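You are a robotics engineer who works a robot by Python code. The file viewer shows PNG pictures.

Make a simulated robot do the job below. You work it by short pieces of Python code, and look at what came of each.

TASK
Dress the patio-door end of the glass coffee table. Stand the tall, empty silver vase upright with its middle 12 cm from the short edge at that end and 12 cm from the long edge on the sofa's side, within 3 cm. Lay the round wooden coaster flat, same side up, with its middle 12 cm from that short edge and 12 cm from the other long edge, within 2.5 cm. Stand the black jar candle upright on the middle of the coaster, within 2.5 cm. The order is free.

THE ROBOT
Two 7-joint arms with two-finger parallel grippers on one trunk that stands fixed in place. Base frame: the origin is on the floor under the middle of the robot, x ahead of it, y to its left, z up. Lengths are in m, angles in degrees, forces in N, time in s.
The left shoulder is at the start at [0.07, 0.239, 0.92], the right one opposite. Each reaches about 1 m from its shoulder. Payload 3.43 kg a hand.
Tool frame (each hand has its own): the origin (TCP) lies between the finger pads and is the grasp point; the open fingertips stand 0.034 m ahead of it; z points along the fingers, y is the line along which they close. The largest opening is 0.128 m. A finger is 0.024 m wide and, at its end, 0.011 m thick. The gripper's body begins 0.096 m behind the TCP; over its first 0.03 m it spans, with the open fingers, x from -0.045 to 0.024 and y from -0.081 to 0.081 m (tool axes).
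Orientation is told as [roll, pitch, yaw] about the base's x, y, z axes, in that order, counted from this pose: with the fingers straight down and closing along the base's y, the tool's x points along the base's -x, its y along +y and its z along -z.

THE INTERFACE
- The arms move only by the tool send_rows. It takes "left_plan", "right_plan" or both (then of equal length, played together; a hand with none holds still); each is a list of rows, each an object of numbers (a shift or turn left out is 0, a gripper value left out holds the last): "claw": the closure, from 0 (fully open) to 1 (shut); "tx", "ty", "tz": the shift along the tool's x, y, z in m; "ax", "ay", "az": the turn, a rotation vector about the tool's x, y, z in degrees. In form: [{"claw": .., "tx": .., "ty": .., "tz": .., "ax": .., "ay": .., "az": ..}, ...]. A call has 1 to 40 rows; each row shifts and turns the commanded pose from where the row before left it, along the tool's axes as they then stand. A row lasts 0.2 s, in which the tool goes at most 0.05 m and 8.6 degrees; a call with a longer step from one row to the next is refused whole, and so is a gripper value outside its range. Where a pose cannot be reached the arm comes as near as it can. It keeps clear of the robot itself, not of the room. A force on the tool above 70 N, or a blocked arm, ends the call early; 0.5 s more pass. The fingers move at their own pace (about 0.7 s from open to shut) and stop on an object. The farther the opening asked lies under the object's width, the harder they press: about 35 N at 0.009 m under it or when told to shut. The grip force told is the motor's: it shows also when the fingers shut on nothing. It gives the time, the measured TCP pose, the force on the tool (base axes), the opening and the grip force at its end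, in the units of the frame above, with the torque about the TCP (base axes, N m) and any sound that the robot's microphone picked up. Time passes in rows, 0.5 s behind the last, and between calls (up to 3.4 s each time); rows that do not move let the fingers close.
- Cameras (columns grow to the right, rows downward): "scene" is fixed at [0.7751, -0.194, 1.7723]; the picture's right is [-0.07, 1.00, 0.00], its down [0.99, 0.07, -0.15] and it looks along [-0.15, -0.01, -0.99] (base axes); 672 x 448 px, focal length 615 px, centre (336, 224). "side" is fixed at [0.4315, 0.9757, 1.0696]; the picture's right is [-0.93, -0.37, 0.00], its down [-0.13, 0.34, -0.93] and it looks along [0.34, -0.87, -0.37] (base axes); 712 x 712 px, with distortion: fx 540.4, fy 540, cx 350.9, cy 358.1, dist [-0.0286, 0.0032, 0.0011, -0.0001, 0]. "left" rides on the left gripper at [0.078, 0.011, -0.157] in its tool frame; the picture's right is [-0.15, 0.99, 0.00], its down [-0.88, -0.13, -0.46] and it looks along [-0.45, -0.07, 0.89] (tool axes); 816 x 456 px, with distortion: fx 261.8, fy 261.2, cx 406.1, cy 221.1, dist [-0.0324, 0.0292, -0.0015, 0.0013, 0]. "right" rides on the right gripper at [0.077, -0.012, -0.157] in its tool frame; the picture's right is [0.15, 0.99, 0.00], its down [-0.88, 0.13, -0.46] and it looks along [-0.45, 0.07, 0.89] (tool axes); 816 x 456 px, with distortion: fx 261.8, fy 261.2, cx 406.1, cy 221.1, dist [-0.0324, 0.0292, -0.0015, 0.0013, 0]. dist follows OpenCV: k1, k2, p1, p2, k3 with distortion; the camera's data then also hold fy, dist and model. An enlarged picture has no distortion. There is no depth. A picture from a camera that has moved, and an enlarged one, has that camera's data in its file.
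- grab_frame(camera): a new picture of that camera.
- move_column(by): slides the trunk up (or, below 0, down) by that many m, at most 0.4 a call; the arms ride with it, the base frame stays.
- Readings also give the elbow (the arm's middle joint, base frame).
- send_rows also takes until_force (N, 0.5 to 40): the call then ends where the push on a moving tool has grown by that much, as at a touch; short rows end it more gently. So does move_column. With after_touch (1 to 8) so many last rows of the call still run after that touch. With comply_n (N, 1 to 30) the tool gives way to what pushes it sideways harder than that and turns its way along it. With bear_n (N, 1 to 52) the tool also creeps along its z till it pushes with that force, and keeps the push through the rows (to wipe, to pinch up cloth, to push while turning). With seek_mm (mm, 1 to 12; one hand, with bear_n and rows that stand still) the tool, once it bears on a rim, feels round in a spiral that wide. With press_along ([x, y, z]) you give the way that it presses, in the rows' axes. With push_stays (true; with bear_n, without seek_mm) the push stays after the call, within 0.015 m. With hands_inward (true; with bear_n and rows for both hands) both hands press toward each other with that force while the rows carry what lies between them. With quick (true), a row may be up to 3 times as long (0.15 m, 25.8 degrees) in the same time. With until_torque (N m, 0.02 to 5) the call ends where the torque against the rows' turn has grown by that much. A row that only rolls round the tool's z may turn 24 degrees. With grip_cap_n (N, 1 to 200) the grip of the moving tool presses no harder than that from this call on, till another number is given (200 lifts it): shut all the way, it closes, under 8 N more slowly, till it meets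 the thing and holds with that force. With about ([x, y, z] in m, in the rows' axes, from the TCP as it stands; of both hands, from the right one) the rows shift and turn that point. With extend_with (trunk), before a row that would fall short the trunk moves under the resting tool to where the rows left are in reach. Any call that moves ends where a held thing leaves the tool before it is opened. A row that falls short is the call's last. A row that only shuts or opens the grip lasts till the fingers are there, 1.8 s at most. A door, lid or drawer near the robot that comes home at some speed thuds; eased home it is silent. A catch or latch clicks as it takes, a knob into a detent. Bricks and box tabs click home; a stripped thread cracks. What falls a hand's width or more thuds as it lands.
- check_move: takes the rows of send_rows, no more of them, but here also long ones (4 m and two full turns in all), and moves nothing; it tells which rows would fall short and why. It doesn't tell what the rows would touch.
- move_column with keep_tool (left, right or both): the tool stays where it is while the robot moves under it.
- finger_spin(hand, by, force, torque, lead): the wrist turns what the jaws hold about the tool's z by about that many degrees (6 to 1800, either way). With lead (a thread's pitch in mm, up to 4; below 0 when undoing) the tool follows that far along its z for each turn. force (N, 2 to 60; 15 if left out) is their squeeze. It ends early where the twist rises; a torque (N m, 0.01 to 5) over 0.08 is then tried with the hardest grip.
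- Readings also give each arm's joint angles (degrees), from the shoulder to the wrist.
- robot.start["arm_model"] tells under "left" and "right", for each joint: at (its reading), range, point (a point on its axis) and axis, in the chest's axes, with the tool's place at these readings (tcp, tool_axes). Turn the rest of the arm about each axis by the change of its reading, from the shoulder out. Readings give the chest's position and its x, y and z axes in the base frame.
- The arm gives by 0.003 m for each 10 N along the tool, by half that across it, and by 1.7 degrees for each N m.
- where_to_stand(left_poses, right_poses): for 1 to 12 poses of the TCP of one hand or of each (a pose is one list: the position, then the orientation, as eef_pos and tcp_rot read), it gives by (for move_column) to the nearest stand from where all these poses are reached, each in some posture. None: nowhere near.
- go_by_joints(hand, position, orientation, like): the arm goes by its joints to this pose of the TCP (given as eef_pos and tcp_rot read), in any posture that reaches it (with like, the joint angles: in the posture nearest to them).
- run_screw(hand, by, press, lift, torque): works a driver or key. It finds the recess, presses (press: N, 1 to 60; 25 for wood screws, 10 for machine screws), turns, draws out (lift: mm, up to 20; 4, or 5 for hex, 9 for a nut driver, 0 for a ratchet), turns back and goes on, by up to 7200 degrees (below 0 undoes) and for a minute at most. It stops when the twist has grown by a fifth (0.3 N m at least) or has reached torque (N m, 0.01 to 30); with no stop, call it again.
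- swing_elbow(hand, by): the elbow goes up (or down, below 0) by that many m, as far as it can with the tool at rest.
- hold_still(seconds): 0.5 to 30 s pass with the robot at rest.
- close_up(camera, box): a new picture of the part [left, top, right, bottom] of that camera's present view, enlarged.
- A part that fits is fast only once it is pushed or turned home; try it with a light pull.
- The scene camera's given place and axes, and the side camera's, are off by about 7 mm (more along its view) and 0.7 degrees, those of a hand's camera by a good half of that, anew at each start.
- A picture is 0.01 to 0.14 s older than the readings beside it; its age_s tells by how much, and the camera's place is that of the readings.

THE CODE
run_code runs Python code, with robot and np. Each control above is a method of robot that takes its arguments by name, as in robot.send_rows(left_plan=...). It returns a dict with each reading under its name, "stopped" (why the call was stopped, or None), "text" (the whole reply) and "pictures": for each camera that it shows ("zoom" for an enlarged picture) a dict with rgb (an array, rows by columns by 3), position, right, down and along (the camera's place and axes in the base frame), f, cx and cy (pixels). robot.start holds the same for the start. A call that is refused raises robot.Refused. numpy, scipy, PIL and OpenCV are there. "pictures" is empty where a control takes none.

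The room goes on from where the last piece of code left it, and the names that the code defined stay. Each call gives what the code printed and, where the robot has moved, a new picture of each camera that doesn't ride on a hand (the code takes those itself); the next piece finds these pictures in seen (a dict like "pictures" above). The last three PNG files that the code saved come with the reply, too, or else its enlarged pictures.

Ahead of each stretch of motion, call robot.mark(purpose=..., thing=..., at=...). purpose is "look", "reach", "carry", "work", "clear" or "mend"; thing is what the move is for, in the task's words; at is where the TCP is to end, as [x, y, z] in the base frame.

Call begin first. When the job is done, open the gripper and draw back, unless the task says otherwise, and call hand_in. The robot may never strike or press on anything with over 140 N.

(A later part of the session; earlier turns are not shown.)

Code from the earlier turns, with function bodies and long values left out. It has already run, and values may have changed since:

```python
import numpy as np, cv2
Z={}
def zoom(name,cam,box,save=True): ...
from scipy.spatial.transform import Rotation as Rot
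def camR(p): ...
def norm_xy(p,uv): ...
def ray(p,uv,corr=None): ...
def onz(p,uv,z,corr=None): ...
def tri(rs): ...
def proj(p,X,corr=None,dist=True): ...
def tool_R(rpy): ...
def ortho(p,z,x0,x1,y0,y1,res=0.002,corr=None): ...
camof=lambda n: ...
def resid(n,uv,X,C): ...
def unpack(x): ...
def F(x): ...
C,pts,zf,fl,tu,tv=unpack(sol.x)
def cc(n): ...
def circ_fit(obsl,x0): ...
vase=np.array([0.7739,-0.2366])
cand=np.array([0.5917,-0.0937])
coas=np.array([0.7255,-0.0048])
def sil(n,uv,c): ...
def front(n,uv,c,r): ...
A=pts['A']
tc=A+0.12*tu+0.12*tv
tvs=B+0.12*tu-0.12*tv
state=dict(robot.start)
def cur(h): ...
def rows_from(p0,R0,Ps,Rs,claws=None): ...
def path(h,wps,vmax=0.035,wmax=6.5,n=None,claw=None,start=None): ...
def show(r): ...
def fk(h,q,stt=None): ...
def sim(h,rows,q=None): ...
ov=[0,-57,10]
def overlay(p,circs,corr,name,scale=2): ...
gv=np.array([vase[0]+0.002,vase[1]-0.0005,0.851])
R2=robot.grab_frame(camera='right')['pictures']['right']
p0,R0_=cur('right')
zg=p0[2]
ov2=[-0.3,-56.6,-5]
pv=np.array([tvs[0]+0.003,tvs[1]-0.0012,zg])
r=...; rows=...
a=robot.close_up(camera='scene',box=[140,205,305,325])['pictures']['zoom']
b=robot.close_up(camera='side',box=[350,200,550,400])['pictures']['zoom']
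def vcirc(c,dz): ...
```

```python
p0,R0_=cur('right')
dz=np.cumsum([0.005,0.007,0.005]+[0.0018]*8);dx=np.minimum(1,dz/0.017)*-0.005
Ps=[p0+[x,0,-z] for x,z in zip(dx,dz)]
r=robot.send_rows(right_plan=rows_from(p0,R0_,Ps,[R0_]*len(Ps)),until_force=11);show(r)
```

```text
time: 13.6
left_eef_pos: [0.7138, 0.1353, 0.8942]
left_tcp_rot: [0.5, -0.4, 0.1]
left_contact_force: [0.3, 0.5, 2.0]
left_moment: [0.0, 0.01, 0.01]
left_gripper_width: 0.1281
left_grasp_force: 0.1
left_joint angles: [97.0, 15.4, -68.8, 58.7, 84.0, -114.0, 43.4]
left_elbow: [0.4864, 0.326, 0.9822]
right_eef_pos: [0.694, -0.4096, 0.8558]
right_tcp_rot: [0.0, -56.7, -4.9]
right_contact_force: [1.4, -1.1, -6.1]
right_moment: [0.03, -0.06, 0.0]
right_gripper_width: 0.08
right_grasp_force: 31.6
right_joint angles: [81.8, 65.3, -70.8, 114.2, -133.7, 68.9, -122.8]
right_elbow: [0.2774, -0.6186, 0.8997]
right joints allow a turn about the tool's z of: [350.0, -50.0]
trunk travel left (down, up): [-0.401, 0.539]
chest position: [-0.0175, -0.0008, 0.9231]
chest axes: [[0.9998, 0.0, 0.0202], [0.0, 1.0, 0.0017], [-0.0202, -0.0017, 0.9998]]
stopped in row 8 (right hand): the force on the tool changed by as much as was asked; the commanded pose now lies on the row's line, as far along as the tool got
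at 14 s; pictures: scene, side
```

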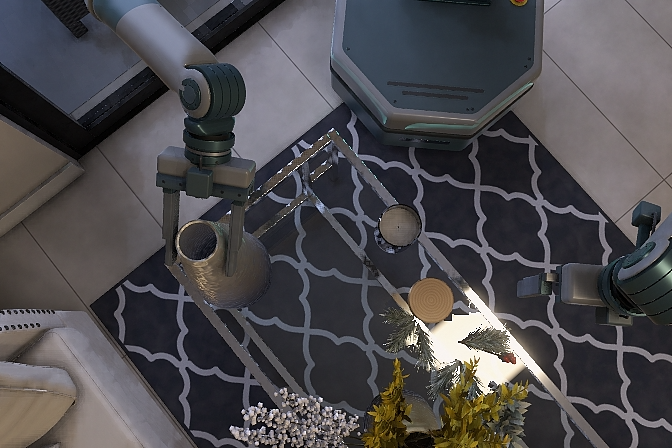

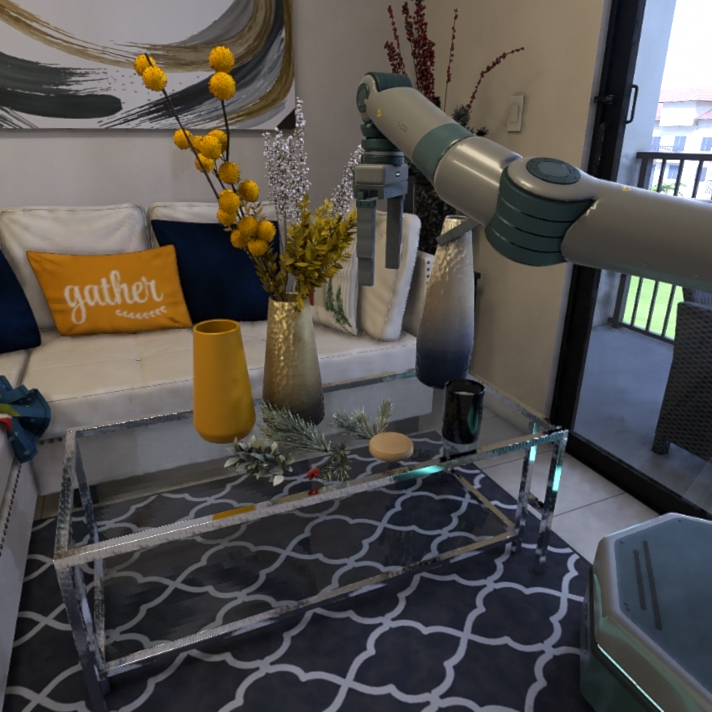

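```python
p0,R0_=cur('right')
Ps=[p0+np.array([0.011,0,-0.003])*s for s in (0.3,0.7,1.0)]
r=robot.send_rows(right_plan=rows_from(p0,R0_,Ps,[R0_]*3));show(r)
a=robot.close_up(camera='scene',box=[140,205,305,325])['pictures']['zoom'];b=robot.close_up(camera='side',box=[350,200,550,400])['pictures']['zoom']
overlay(a,vcirc(tvs[:2],0.0),C['S'],'a.png',1.5);overlay(b,vcirc(tvs[:2],0.0),C['D'],'b.png',1.3)
```

```text
time: 14.7
left_eef_pos: [0.7148, 0.1348, 0.8952]
left_tcp_rot: [0.5, -0.4, 0.2]
left_contact_force: [-0.4, -0.5, 0.4]
left_moment: [0.03, -0.02, 0.03]
left_gripper_width: 0.1281
left_grasp_force: 0.0
left_joint angles: [97.0, 15.3, -68.8, 58.4, 83.9, -114.0, 43.2]
left_elbow: [0.4875, 0.3214, 0.9858]
right_eef_pos: [0.7065, -0.4104, 0.8547]
right_tcp_rot: [-0.3, -56.5, -4.7]
right_contact_force: [0.8, -2.5, -6.1]
right_moment: [-0.07, 0.09, 0.04]
right_gripper_width: 0.08
right_grasp_force: 32.1
right_joint angles: [81.8, 64.2, -70.9, 112.1, -133.7, 68.4, -123.8]
right_elbow: [0.2833, -0.6108, 0.9015]
right joints allow a turn about the tool's z of: [350.0, -50.0]
trunk travel left (down, up): [-0.401, 0.539]
chest position: [-0.0176, -0.0008, 0.9232]
chest axes: [[0.9998, -0.0001, 0.0203], [0.0001, 1.0, 0.0018], [-0.0203, -0.0018, 0.9998]]
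at 15 s; pictures: scene, side, a.png, b.png
```

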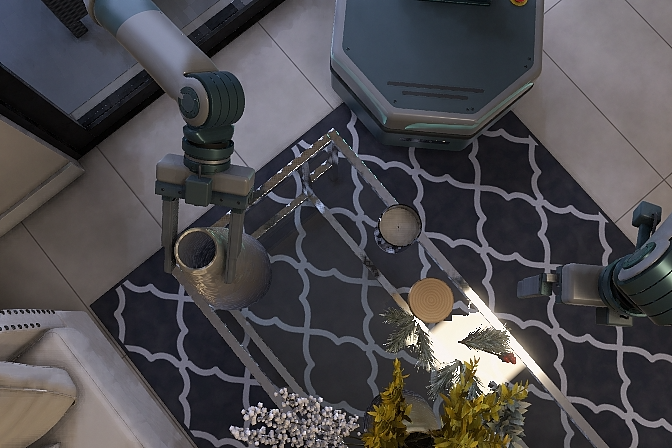

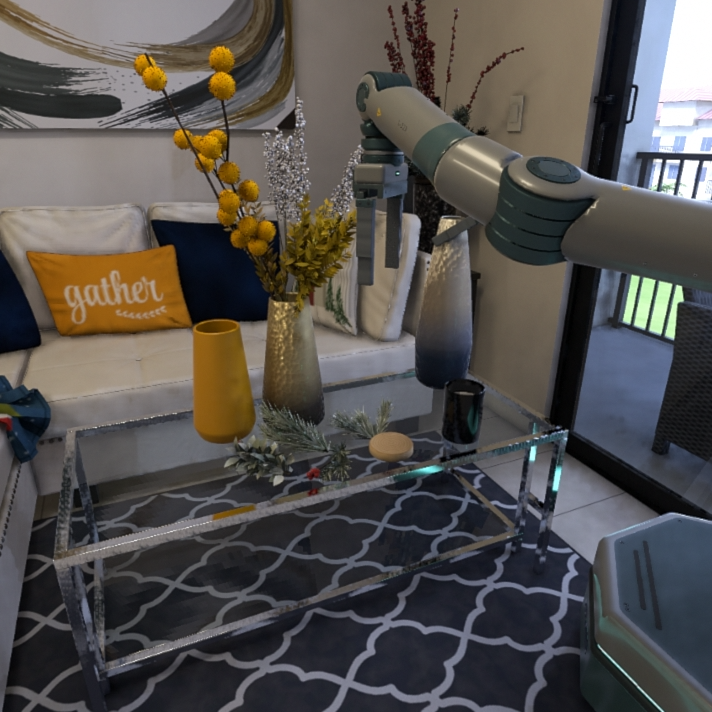

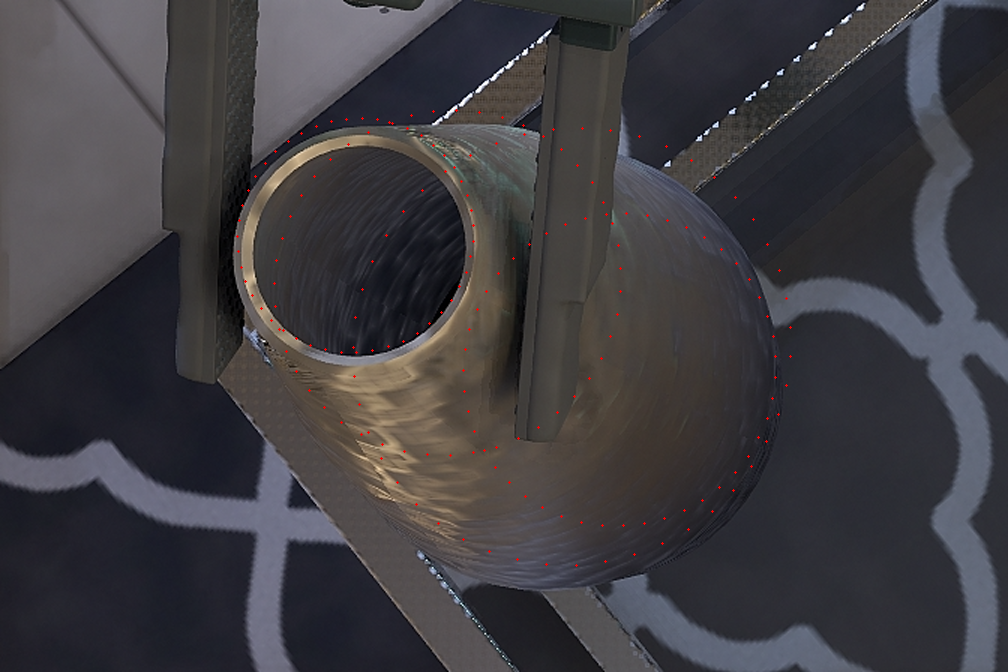

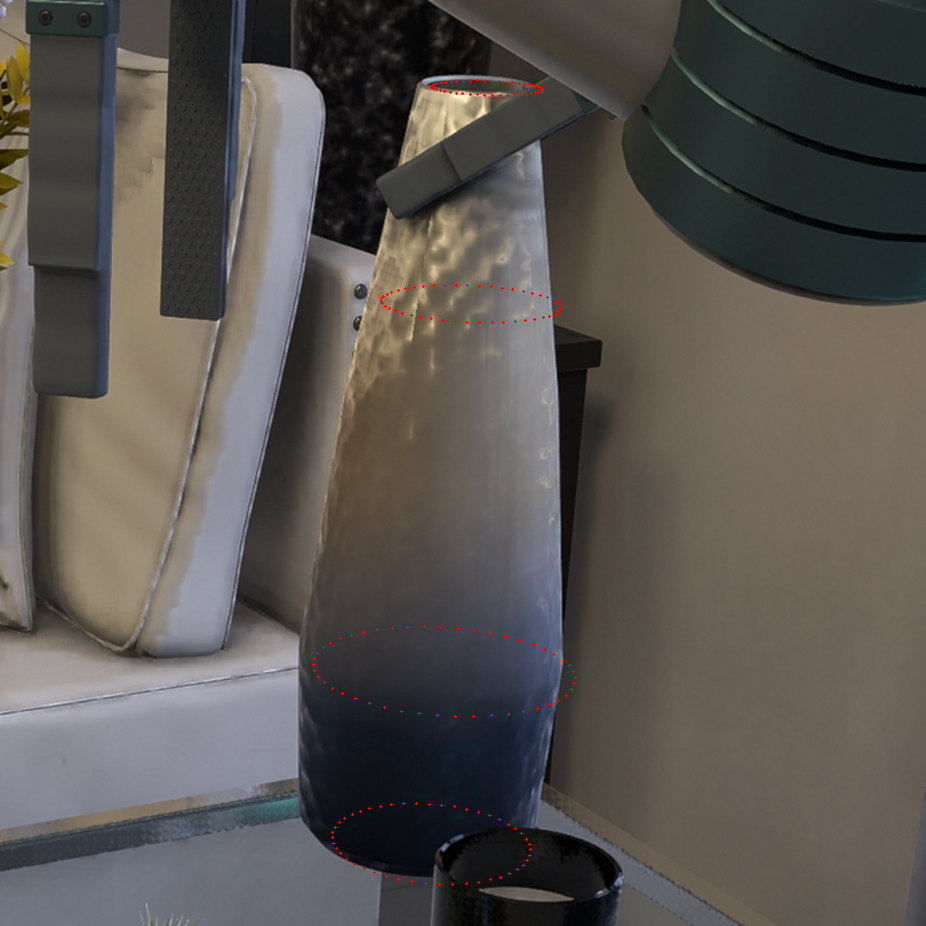

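```python
p0,R0_=cur('right');end=np.array([0.635,-0.425,0.99])
mv=path('right',[(p0+[-0.025,0,0.05],[0,-55,-4.7]),(end,[0,-47,-4.7])],vmax=0.035,claw=0.0)
for q,p,J in sim('right',mv): print(q.round(0),J[3].round(3),round((J[3][0]+J[3][1]+.61)/1.414,3))
print(robot.check_move(right_plan=mv)['text'])
robot.mark(purpose='clear',thing='tall silver vase',at=[float(a) for a in end])
r=robot.send_rows(right_plan=[dict(claw=0.36),dict(claw=0.0)]+mv);show(r)
```

```text
[  83.   64.  -71.  113. -133.   69. -124.] [ 0.284 -0.612  0.903] 0.199
[  85.   65.  -70.  113. -130.   72. -125.] [ 0.281 -0.614  0.911] 0.196
[  88.   65.  -68.  114. -125.   75. -127.] [ 0.279 -0.615  0.924] 0.194
[  91.   65.  -67.  114. -121.   79. -129.] [ 0.278 -0.616  0.937] 0.193
[  95.   65.  -66.  112. -115.   84. -132.] [ 0.278 -0.615  0.951] 0.194
[  98.   65.  -65.  111. -111.   88. -134.] [ 0.279 -0.613  0.961] 0.195
[  99.   64.  -65.  110. -110.   89. -134.] [ 0.28  -0.612  0.965] 0.197
every row is in reach
time: 18.8
left_eef_pos: [0.7144, 0.1351, 0.8954]
left_tcp_rot: [0.5, -0.4, 0.2]
left_contact_force: [-0.3, -1.0, 0.2]
left_moment: [-0.01, 0.0, -0.04]
left_gripper_width: 0.1281
left_grasp_force: 0.1
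left_joint angles: [97.0, 15.2, -68.9, 58.2, 83.9, -114.0, 43.1]
left_elbow: [0.4893, 0.3214, 0.9808]
right_eef_pos: [0.6367, -0.4253, 0.9862]
right_tcp_rot: [-0.1, -47.2, -5.0]
right_contact_force: [0.2, 0.2, 0.2]
right_moment: [0.01, 0.02, -0.02]
right_gripper_width: 0.1276
right_grasp_force: 0.1
right_joint angles: [97.2, 64.1, -63.6, 109.8, -110.8, 89.4, -134.2]
right_elbow: [0.2812, -0.6142, 0.96]
right joints allow a turn about the tool's z of: [310.0, -40.0]
trunk travel left (down, up): [-0.4, 0.54]
chest position: [-0.018, -0.0005, 0.9252]
chest axes: [[0.9998, 0.0, 0.0212], [0.0, 1.0, 0.0013], [-0.0212, -0.0013, 0.9998]]
at 19 s; pictures: scene, side
```

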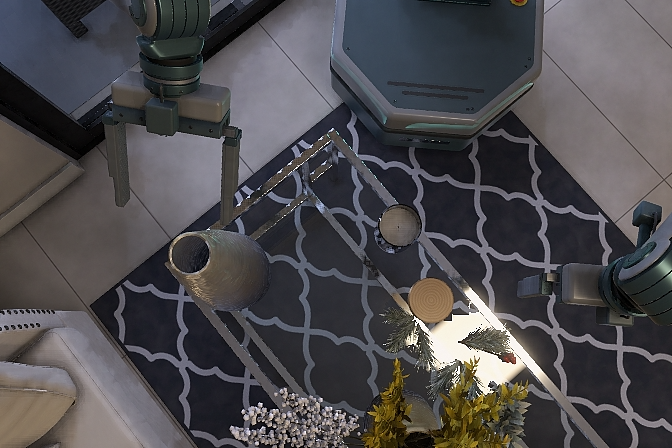

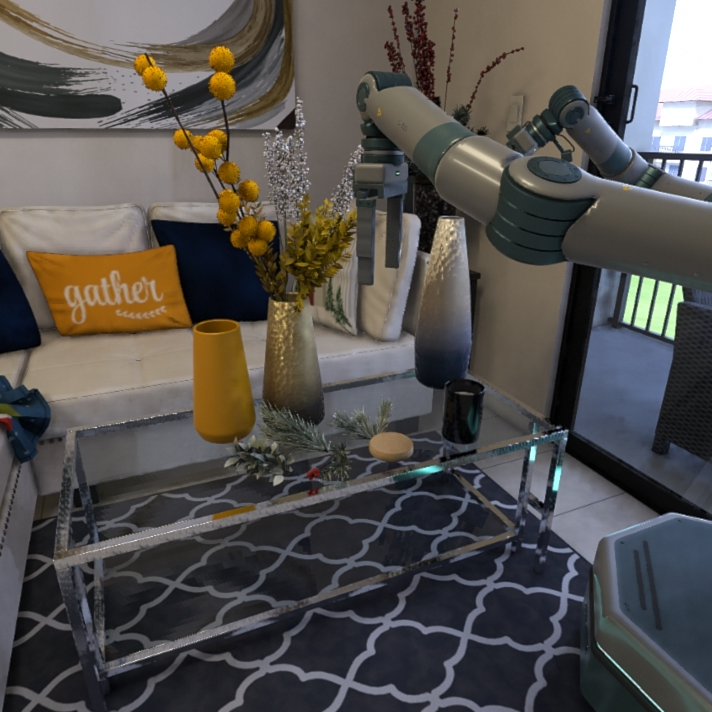

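```python
print([onz(Z['sC'],uv,0.465,C['S']).round(3) for uv in [(155,372),(175,350),(192,347),(225,352),(250,375),(415,435),(470,405)]])
oc=[0,-6,-10];ztc=tool_R(oc)[:,2]
gc=np.array([*coas,0.455])-0.027*ztc;print(gc)
rows=path('left',[([0.700,0.045,0.70],[0,-5,-6]),(gc-0.065*ztc,oc)],vmax=0.04,claw=0.06)
print(len(rows),robot.check_move(left_plan=rows)['text'])
robot.mark(purpose='reach',thing='round wooden coaster',at=[float(a) for a in gc])
r=robot.send_rows(left_plan=rows);show(r)
L1=robot.grab_frame(camera='left')['pictures']['left']
overlay(L1,[(*cand,0.581,0.043),(*cand,0.442,0.042),(*coas,0.462,0.047),(*coas,0.462,0.002),(*coas,0.442,0.047)],C['L'],'L1.png')
```

```text
[array([ 0.765, -0.112,  0.465]), array([ 0.749, -0.099,  0.465]), array([ 0.746, -0.087,  0.465]), array([ 0.747, -0.064,  0.465]), array([ 0.761, -0.046,  0.465]), array([0.792, 0.072, 0.465]), array([0.768, 0.109, 0.465])]
[ 0.7227 -0.0043  0.4819]
12 every row is in reach
time: 22.1
left_eef_pos: [0.7163, -0.0042, 0.5468]
left_tcp_rot: [0.1, -6.0, -10.0]
left_contact_force: [-0.2, 0.8, -0.6]
left_moment: [0.01, 0.03, -0.01]
left_gripper_width: 0.1199
left_grasp_force: 0.0
left_joint angles: [75.5, 6.1, -88.4, 59.8, 74.0, -79.2, 44.8]
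left_elbow: [0.4865, 0.2519, 0.8128]
right_eef_pos: [0.6362, -0.4253, 0.9857]
right_tcp_rot: [-0.1, -47.2, -5.0]
right_contact_force: [0.6, 0.9, 0.3]
right_moment: [-0.03, -0.02, -0.02]
right_gripper_width: 0.1276
right_grasp_force: 0.0
right_joint angles: [97.7, 64.2, -64.2, 109.9, -110.6, 89.3, -134.1]
right_elbow: [0.2783, -0.613, 0.9622]
left joints allow a turn about the tool's z of: [220.0, -130.0]
trunk travel left (down, up): [-0.4, 0.54]
chest position: [-0.0195, -0.0016, 0.9217]
chest axes: [[0.9998, -0.0001, 0.0212], [0.0, 1.0, 0.0018], [-0.0212, -0.0018, 0.9998]]
at 22 s; pictures: scene, side, L1.png
```

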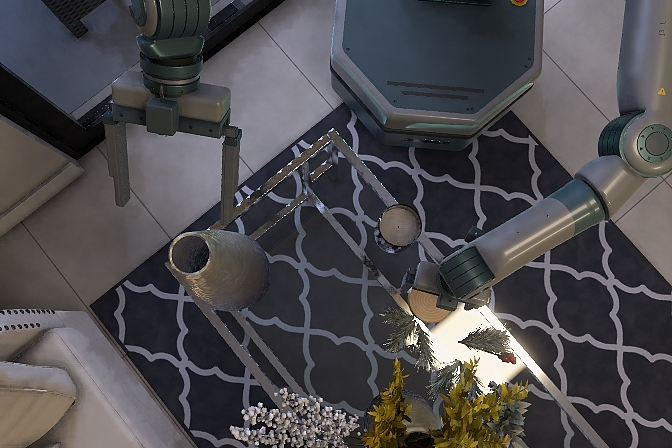

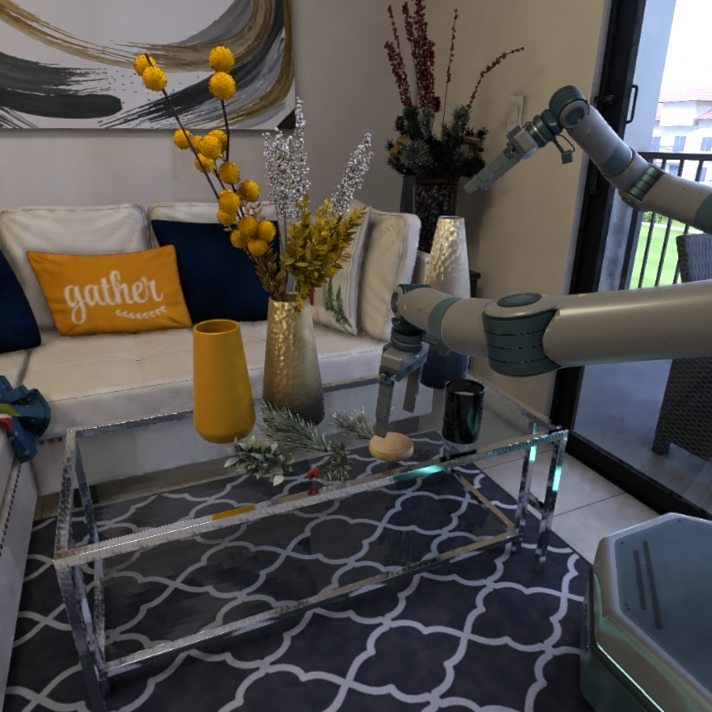

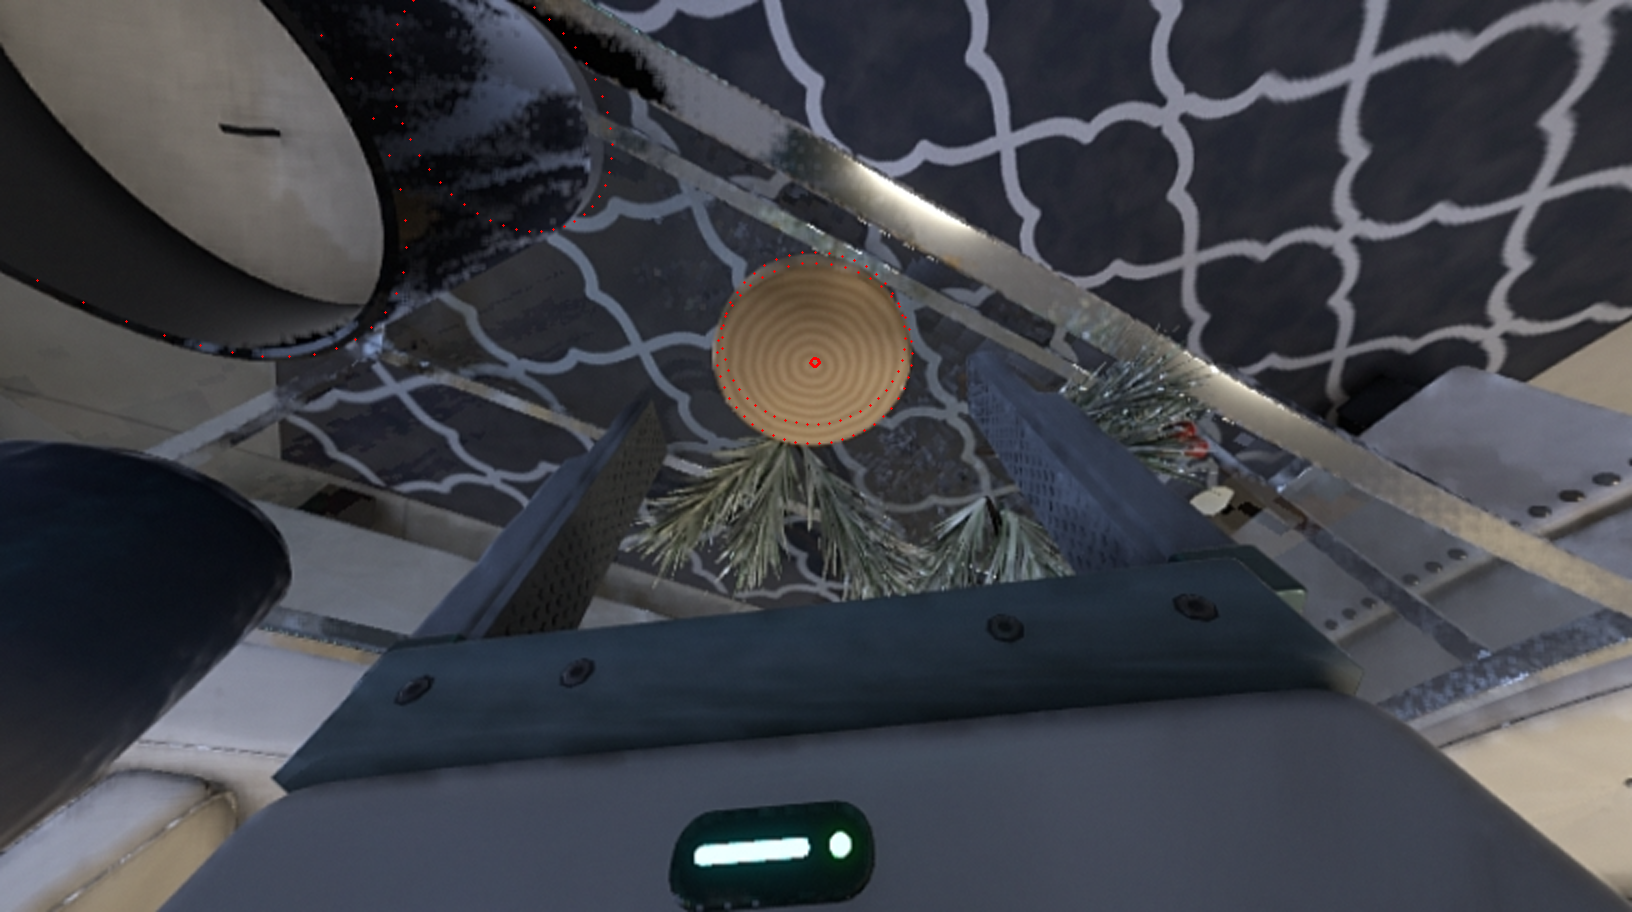

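```python
rows=path('left',[(gc,oc)],vmax=0.018)
r=robot.send_rows(left_plan=rows);show(r)
b=robot.close_up(camera='side',box=[340,380,460,500])['pictures']['zoom']
overlay(b,[(*coas,0.462,0.047),(*coas,0.442,0.047)],C['D'],'b.png',1.0)
L2=robot.grab_frame(camera='left')['pictures']['left']
overlay(L2,[(*coas,0.462,0.047),(*coas,0.462,0.002)],C['L'],'L1.png',1.5)
```

```text
time: 24.8
left_eef_pos: [0.7212, -0.0043, 0.4809]
left_tcp_rot: [0.1, -6.0, -10.0]
left_contact_force: [-0.7, 0.1, -0.3]
left_moment: [0.03, -0.03, -0.01]
left_gripper_width: 0.1199
left_grasp_force: 0.1
left_joint angles: [70.5, 2.6, -89.0, 50.2, 71.6, -73.9, 39.8]
left_elbow: [0.4752, 0.2276, 0.7773]
right_eef_pos: [0.6362, -0.4252, 0.9859]
right_tcp_rot: [-0.1, -47.2, -5.0]
right_contact_force: [0.1, -0.4, 0.6]
right_moment: [0.01, 0.0, 0.01]
right_gripper_width: 0.1276
right_grasp_force: 0.0
right_joint angles: [97.7, 64.1, -64.2, 109.9, -110.6, 89.3, -134.1]
right_elbow: [0.2783, -0.613, 0.9622]
left joints allow a turn about the tool's z of: [210.0, -130.0]
trunk travel left (down, up): [-0.4, 0.54]
chest position: [-0.0196, -0.0017, 0.9216]
chest axes: [[0.9998, 0.0, 0.0213], [0.0, 1.0, 0.0018], [-0.0213, -0.0018, 0.9998]]
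at 25 s; pictures: scene, side, b.png, L1.png
```

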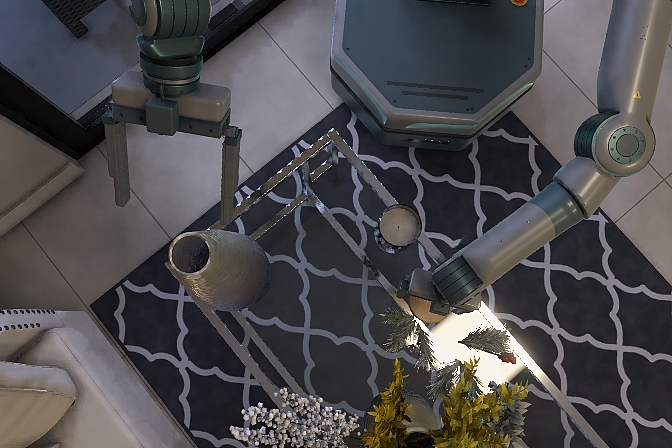

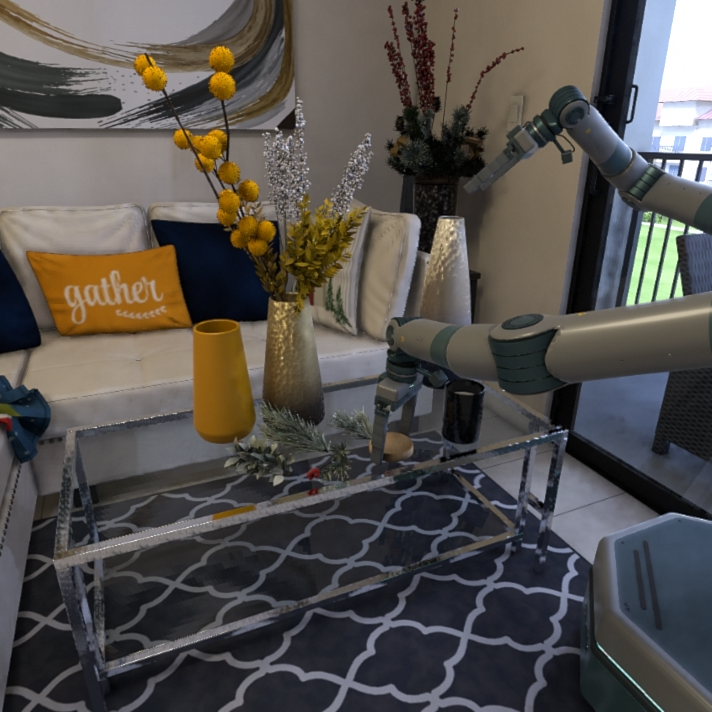

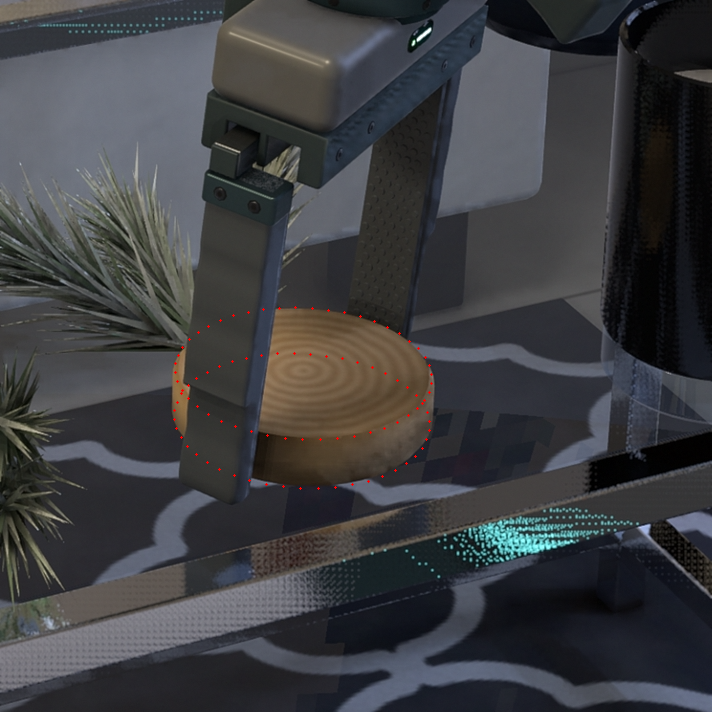

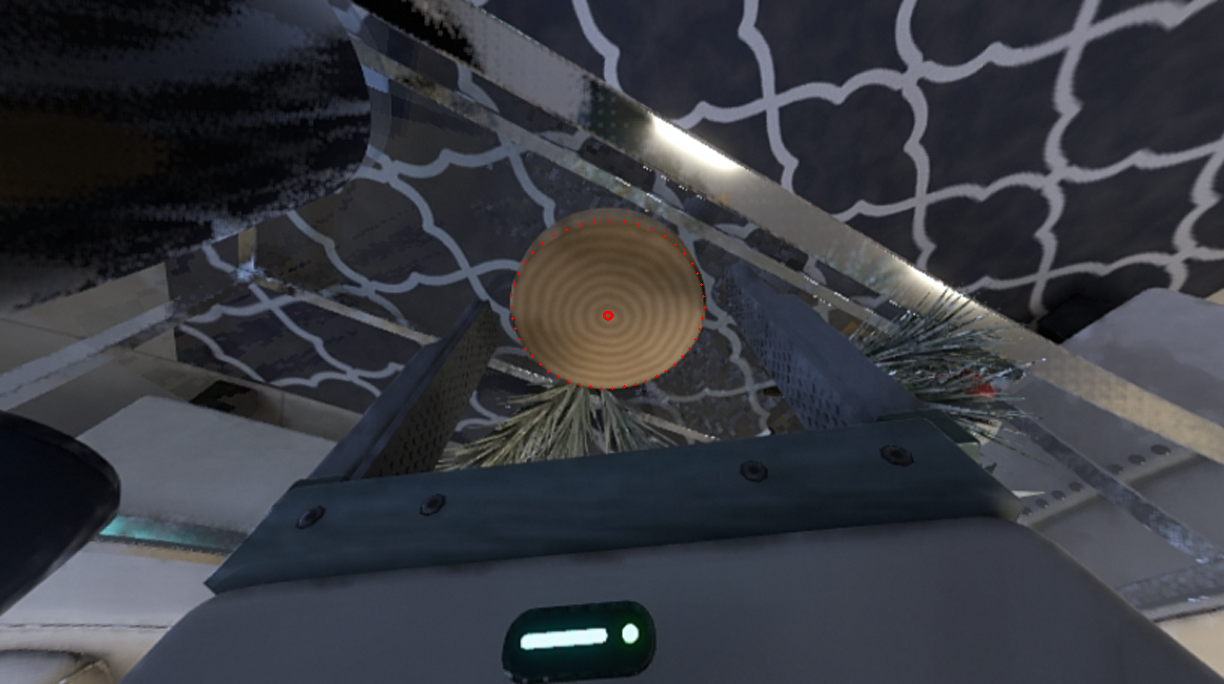

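```python
r=robot.send_rows(left_plan=[dict(claw=0.2),dict(claw=0.36)]);show(r)
p0,R0_=cur('left');zc=p0[2];o0=state['left_tcp_rot']
offc=np.r_[coas-p0[:2],0]
o1=[o0[0],o0[1],-30]
pc_=np.array([*tc[:2],zc])-Rot.from_euler('z',-30-o0[2],degrees=True).apply(offc)
wp=[([0.714,-0.012,0.59],[o0[0],o0[1],-12]),([0.665,-0.085,0.655],[o0[0],o0[1],-18]),([0.58,-0.20,0.655],[o0[0],o0[1],-26]),([pc_[0]+0.004,pc_[1]+0.002,0.585],o1),(pc_+[0,0,0.012],o1)]
rows=path('left',wp,vmax=0.034)
p,R=p0.copy(),R0_.copy()
for w in rows:
    p=p+R@[w['tx'],w['ty'],w['tz']];R=R@Rot.from_rotvec(np.radians([w['ax'],w['ay'],w['az']])).as_matrix()
    print(p.round(3),'gap to candle: side',round(np.linalg.norm(p[:2]-cand)-0.043-0.062,3),'over',round(p[2]-0.04-0.581,3))
print(robot.check_move(left_plan=rows)['text'])
```

```text
time: 25.6
left_eef_pos: [0.7213, -0.0041, 0.4804]
left_tcp_rot: [-0.2, -6.0, -10.0]
left_contact_force: [0.2, 0.4, 0.1]
left_mean force: [0.15, 0.06, 0.08]
left_moment: [0.03, 0.03, 0.04]
left_gripper_width: 0.0942
left_grasp_force: 34.9
left_joint angles: [70.4, 2.7, -88.7, 50.1, 71.8, -73.7, 39.5]
left_elbow: [0.4749, 0.2252, 0.7739]
right_eef_pos: [0.6362, -0.4252, 0.9858]
right_tcp_rot: [-0.1, -47.2, -5.0]
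right_contact_force: [-0.1, 0.6, 0.7]
right_mean force: [0.15, 0.02, -0.03]
right_moment: [0.05, 0.03, 0.0]
right_gripper_width: 0.1276
right_grasp_force: 0.0
right_joint angles: [97.7, 64.1, -64.2, 109.9, -110.6, 89.3, -134.1]
right_elbow: [0.2783, -0.613, 0.9622]
left joints allow a turn about the tool's z of: [210.0, -130.0]
trunk travel left (down, up): [-0.4, 0.54]
chest position: [-0.0195, -0.0017, 0.9216]
chest axes: [[0.9998, 0.0, 0.0212], [0.0, 1.0, 0.0018], [-0.0212, -0.0018, 0.9998]]
[ 0.721 -0.004  0.493] gap to candle: side 0.052 over -0.128
[ 0.721 -0.005  0.519] gap to candle: side 0.051 over -0.102
[ 0.718 -0.007  0.552] gap to candle: side 0.048 over -0.069
[ 0.715 -0.011  0.581] gap to candle: side 0.044 over -0.04
[ 0.71  -0.018  0.606] gap to candle: side 0.035 over -0.015
[ 0.696 -0.039  0.631] gap to candle: side 0.013 over 0.01
[ 0.678 -0.065  0.65 ] gap to candle: side -0.014 over 0.029
[ 0.661 -0.091  0.655] gap to candle: side -0.036 over 0.034
[ 0.643 -0.118  0.655] gap to candle: side -0.049 over 0.034
[ 0.623 -0.146  0.655] gap to candle: side -0.044 over 0.034
[ 0.602 -0.174  0.655] gap to candle: side -0.024 over 0.034
[ 0.583 -0.196  0.655] gap to candle: side -0.002 over 0.034
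[ 0.564 -0.215  0.646] gap to candle: side 0.02 over 0.025
[ 0.545 -0.232  0.619] gap to candle: side 0.041 over -0.002
[ 0.534 -0.241  0.587] gap to candle: side 0.053 over -0.034
[ 0.531 -0.242  0.558] gap to candle: side 0.055 over -0.063
[ 0.53  -0.243  0.526] gap to candle: side 0.057 over -0.095
[ 0.53  -0.243  0.502] gap to candle: side 0.057 over -0.119
[ 0.529 -0.243  0.492] gap to candle: side 0.057 over -0.129
every row is in reach
at 26 s; pictures: scene, side
```

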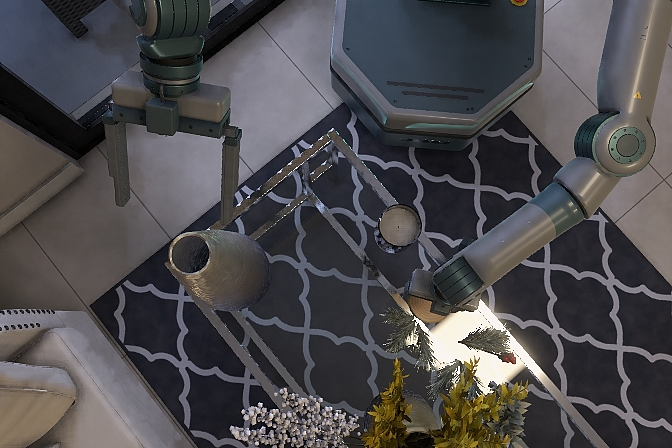

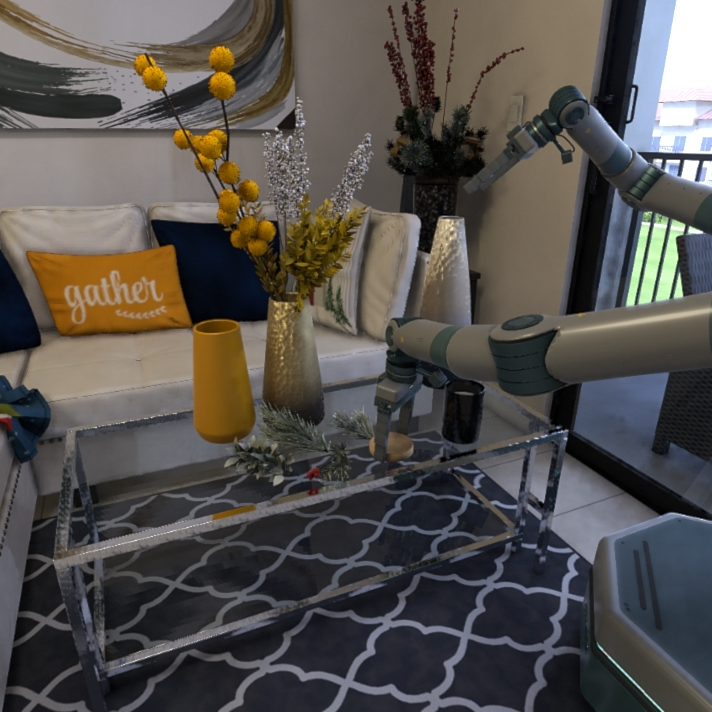

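```python
wp=[([0.716,-0.004,0.505],o0),([0.712,-0.010,0.60],[o0[0],o0[1],-12]),([0.665,-0.085,0.662],[o0[0],o0[1],-18]),([0.58,-0.20,0.662],[o0[0],o0[1],-26]),([pc_[0]+0.003,pc_[1]+0.001,0.59],o1),(pc_+[0,0,0.012],o1)]
rows=path('left',wp,vmax=0.033)
robot.mark(purpose='carry',thing='round wooden coaster',at=[float(a) for a in pc_])
r=robot.send_rows(left_plan=rows);show(r)
L3=robot.grab_frame(camera='left')['pictures']['left']
dzz=state['left_eef_pos'][2]-zc
edge=[(*(A+s*tu),0.001) for s in np.arange(0,0.5,0.02)]+[(*(A+s*tv),0.001) for s in np.arange(0,0.47,0.02)]
overlay(L3,[(*tc[:2],0.462+dzz,0.047),(*tc[:2],0.462+dzz,0.002),(*cand,0.581,0.043)]+edge,C['L'],'L1.png',2)
```

```text
time: 30.1
left_eef_pos: [0.5299, -0.2425, 0.4935]
left_tcp_rot: [-0.2, -6.1, -30.0]
left_contact_force: [-0.3, 0.0, -0.8]
left_moment: [-0.01, 0.01, -0.03]
left_gripper_width: 0.0942
left_grasp_force: 34.8
left_joint angles: [69.6, -15.2, -96.5, 64.2, 69.1, -76.8, 52.6]
left_elbow: [0.4455, 0.0969, 0.7757]
right_eef_pos: [0.6362, -0.4251, 0.9858]
right_tcp_rot: [-0.1, -47.2, -5.0]
right_contact_force: [0.5, 0.0, 0.4]
right_moment: [-0.02, -0.04, 0.03]
right_gripper_width: 0.1276
right_grasp_force: 0.1
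right_joint angles: [97.5, 64.1, -64.3, 110.1, -110.8, 89.2, -133.9]
right_elbow: [0.2787, -0.6117, 0.9624]
left joints allow a turn about the tool's z of: [230.0, -130.0]
trunk travel left (down, up): [-0.4, 0.54]
chest position: [-0.0188, -0.0019, 0.9259]
chest axes: [[0.9998, -0.0001, 0.0216], [0.0, 1.0, 0.0026], [-0.0216, -0.0026, 0.9998]]
at 30 s; pictures: scene, side, L1.png
```

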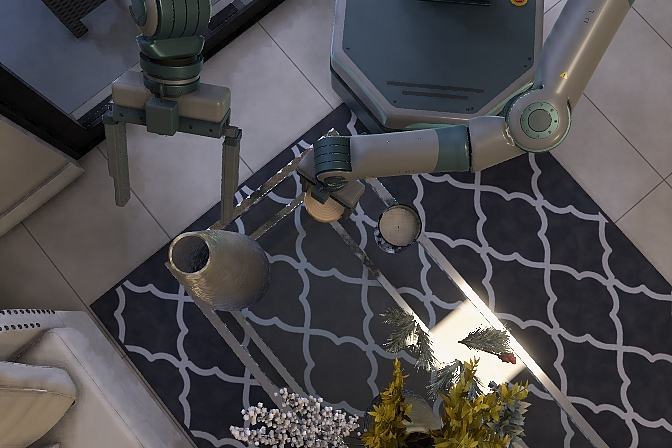

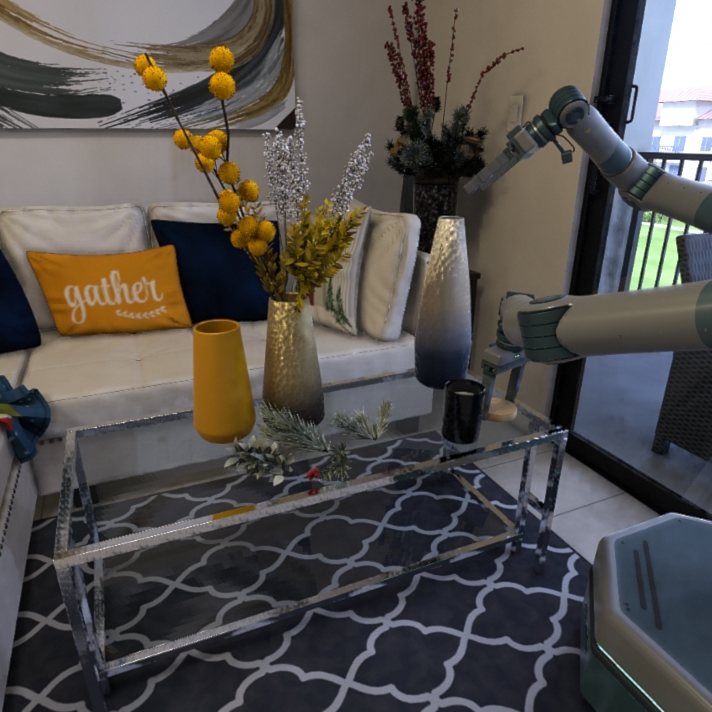

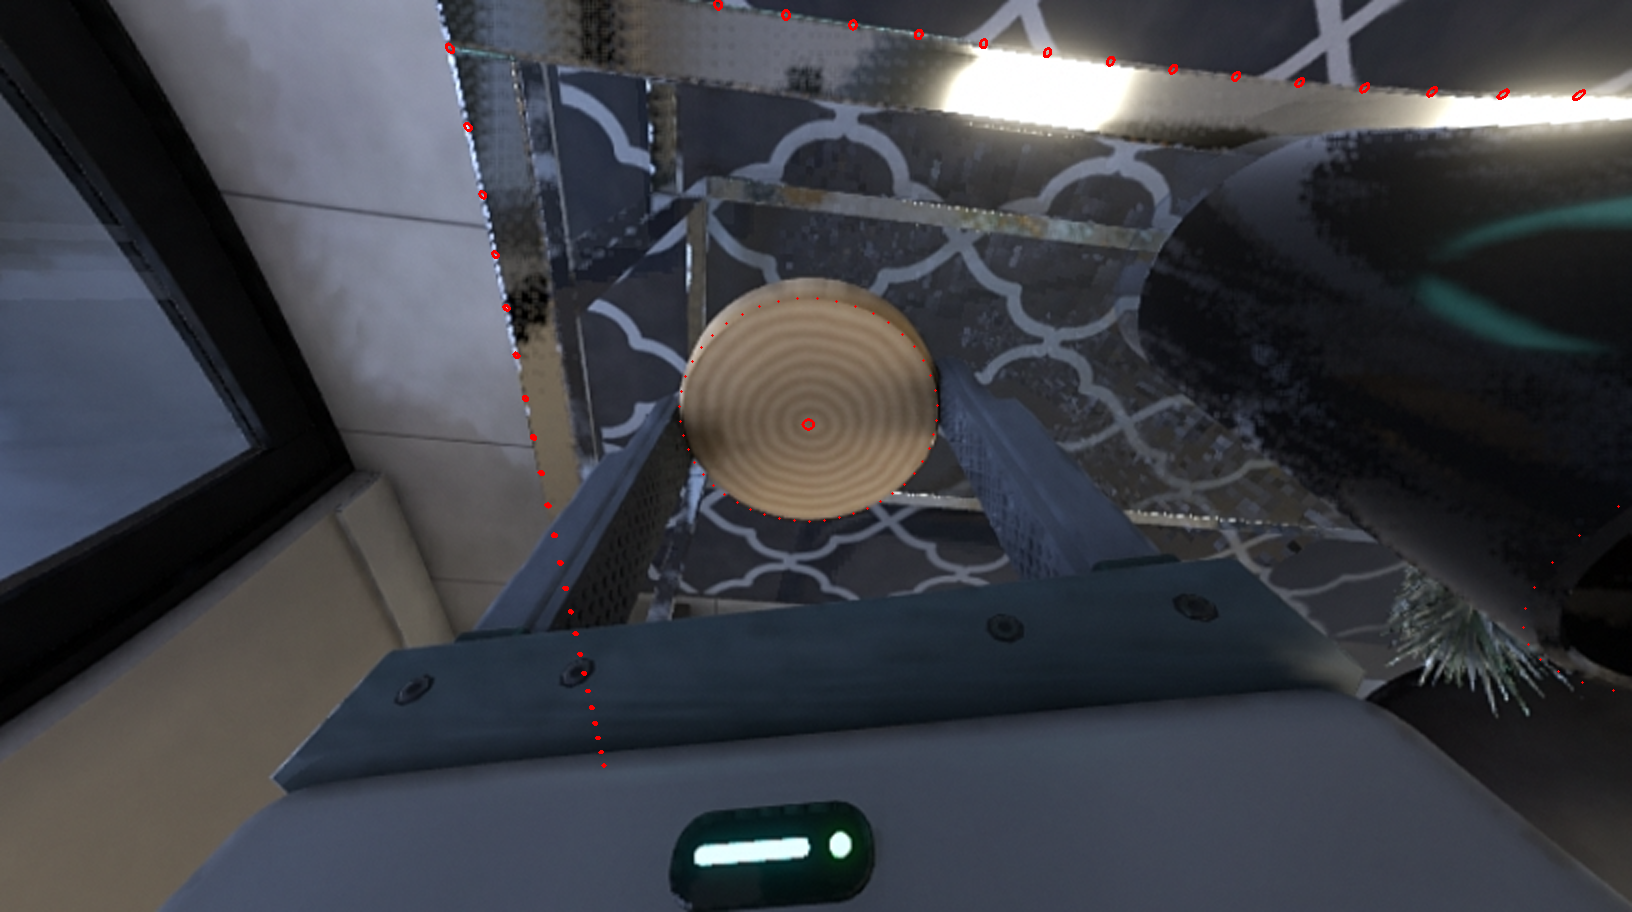

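```python
p0,R0_=cur('left')
dz=np.cumsum([0.004,0.004]+[0.0017]*7)
Ps=[p0+[0,-0.0005,-z] for z in dz]
r=robot.send_rows(left_plan=rows_from(p0,R0_,Ps,[R0_]*len(Ps)),until_force=4);show(r)
```

```text
time: 32.0
left_eef_pos: [0.532, -0.2406, 0.48]
left_tcp_rot: [-0.2, -6.1, -30.0]
left_contact_force: [0.2, -0.4, -0.7]
left_moment: [0.0, -0.01, 0.01]
left_gripper_width: 0.0942
left_grasp_force: 35.4
left_joint angles: [68.4, -15.3, -96.9, 63.1, 68.3, -76.0, 52.0]
left_elbow: [0.4473, 0.094, 0.7708]
right_eef_pos: [0.6346, -0.425, 0.9863]
right_tcp_rot: [-0.1, -47.2, -5.0]
right_contact_force: [0.1, -0.3, 0.7]
right_moment: [-0.02, -0.03, -0.01]
right_gripper_width: 0.1276
right_grasp_force: 0.1
right_joint angles: [97.4, 64.2, -64.3, 110.3, -110.9, 89.1, -133.7]
right_elbow: [0.2799, -0.6134, 0.961]
left joints allow a turn about the tool's z of: [230.0, -130.0]
trunk travel left (down, up): [-0.402, 0.538]
chest position: [-0.0188, -0.0019, 0.9258]
chest axes: [[0.9998, -0.0001, 0.0216], [0.0, 1.0, 0.0026], [-0.0216, -0.0026, 0.9998]]
stopped in row 7 (left hand): the force on the tool changed by as much as was asked; the commanded pose now lies on the row's line, as far along as the tool got
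at 32 s; pictures: scene, side
```

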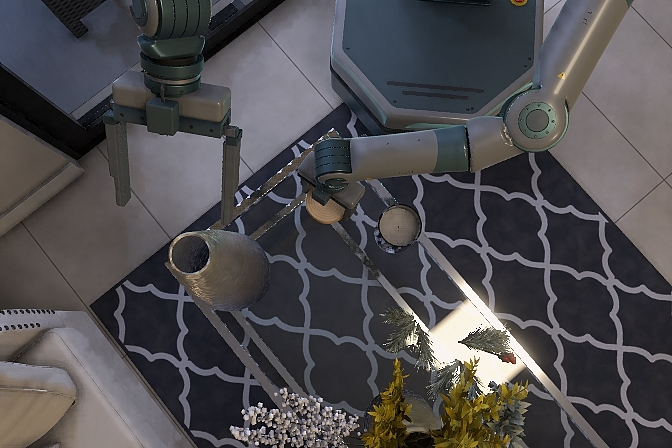

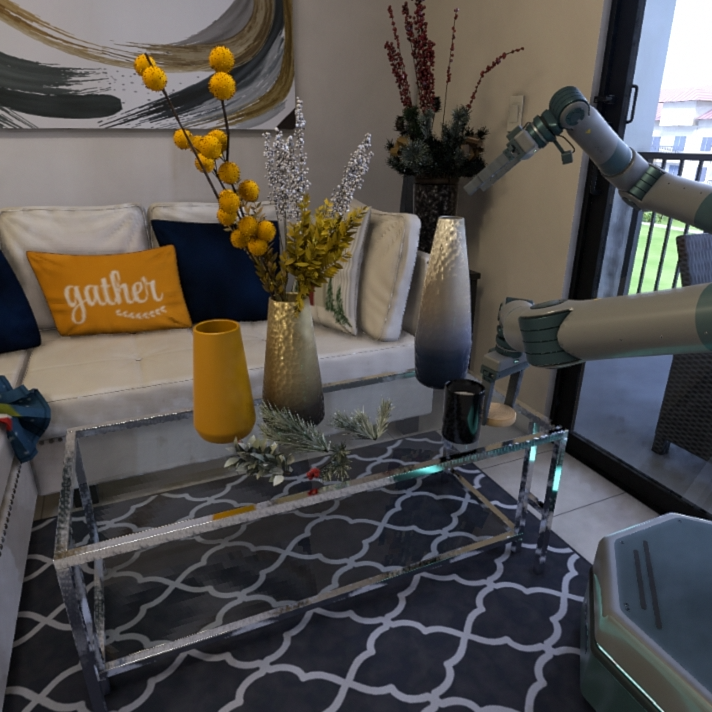

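```python
p0,R0_=cur('left');ok_=[0,-6,-30];ztk=tool_R(ok_)[:,2]
gk=np.array([*cand,0.55])-0.003*ztk;gk[2]=0.555
up=p0+[0,0,0.11]
rows=path('left',[(up,ok_),([0.548,-0.195,0.648],ok_),([0.578,-0.11,0.648],ok_),([gk[0]-0.002,gk[1]+0.001,0.625],ok_)],vmax=0.034,claw=0.07)
p,R=p0.copy(),R0_.copy();k=None
for i,w in enumerate(rows):
    p=p+R@[w['tx'],w['ty'],w['tz']];R=R@Rot.from_rotvec(np.radians([w['ax'],w['ay'],w['az']])).as_matrix()
    tips=[p+R@[0,s*0.066,0.034] for s in(-1,1)]
    print(p.round(3),[ (round(np.linalg.norm(t[:2]-cand)-0.043-0.007,3),round(t[2]-0.581,3)) for t in tips])
print(robot.check_move(left_plan=rows)['text'])
robot.mark(purpose='clear',thing='round wooden coaster',at=[float(a) for a in p0])
r=robot.send_rows(left_plan=[dict(claw=0.07)]);state.update({k:v for k,v in r.items() if k!='pictures'})
robot.mark(purpose='reach',thing='black jar candle',at=[float(a) for a in gk])
r=robot.send_rows(left_plan=rows);show(r)
L4=robot.grab_frame(camera='left')['pictures']['left']
overlay(L4,[(*tc[:2],0.462,0.047),(*tc[:2],0.462,0.002),(*cand,0.581,0.043)]+edge,C['L'],'L1.png',2)
```

```text
[ 0.532 -0.241  0.491] [(np.float64(0.175), np.float64(-0.124)), (np.float64(0.045), np.float64(-0.124))]
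[ 0.532 -0.241  0.515] [(np.float64(0.175), np.float64(-0.1)), (np.float64(0.045), np.float64(-0.1))]
[ 0.532 -0.241  0.546] [(np.float64(0.175), np.float64(-0.068)), (np.float64(0.045), np.float64(-0.069))]
[ 0.532 -0.241  0.575] [(np.float64(0.175), np.float64(-0.04)), (np.float64(0.045), np.float64(-0.04))]
[ 0.533 -0.238  0.603] [(np.float64(0.172), np.float64(-0.012)), (np.float64(0.042), np.float64(-0.012))]
[ 0.539 -0.22   0.633] [(np.float64(0.152), np.float64(0.018)), (np.float64(0.022), np.float64(0.018))]
[ 0.548 -0.195  0.648] [(np.float64(0.127), np.float64(0.033)), (np.float64(-0.003), np.float64(0.033))]
[ 0.557 -0.167  0.648] [(np.float64(0.097), np.float64(0.033)), (np.float64(-0.032), np.float64(0.033))]
[ 0.568 -0.135  0.648] [(np.float64(0.064), np.float64(0.033)), (np.float64(-0.032), np.float64(0.033))]
[ 0.579 -0.109  0.648] [(np.float64(0.036), np.float64(0.033)), (np.float64(-0.004), np.float64(0.033))]
[ 0.586 -0.097  0.633] [(np.float64(0.021), np.float64(0.019)), (np.float64(0.011), np.float64(0.019))]
[ 0.589 -0.093  0.625] [(np.float64(0.016), np.float64(0.01)), (np.float64(0.016), np.float64(0.01))]
every row is in reach
time: 36.2
left_eef_pos: [0.5877, -0.0975, 0.6254]
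left_tcp_rot: [0.2, -6.0, -30.1]
left_contact_force: [-0.3, 0.2, 0.1]
left_moment: [0.01, 0.03, 0.01]
left_gripper_width: 0.119
left_grasp_force: 0.0
left_joint angles: [79.3, 4.7, -87.2, 84.7, 75.8, -87.3, 49.6]
left_elbow: [0.4912, 0.2404, 0.8466]
right_eef_pos: [0.6348, -0.4257, 0.9866]
right_tcp_rot: [-0.1, -47.2, -5.0]
right_contact_force: [0.1, 1.3, -0.3]
right_moment: [0.0, 0.01, -0.01]
right_gripper_width: 0.1276
right_grasp_force: 0.1
right_joint angles: [97.2, 64.5, -64.3, 110.3, -110.9, 88.8, -133.8]
right_elbow: [0.2792, -0.6135, 0.9617]
left joints allow a turn about the tool's z of: [220.0, -130.0]
trunk travel left (down, up): [-0.402, 0.538]
chest position: [-0.0209, -0.0025, 0.9276]
chest axes: [[0.9998, 0.0, 0.0215], [0.0, 1.0, 0.0019], [-0.0215, -0.0019, 0.9998]]
at 36 s; pictures: scene, side, L1.png
```

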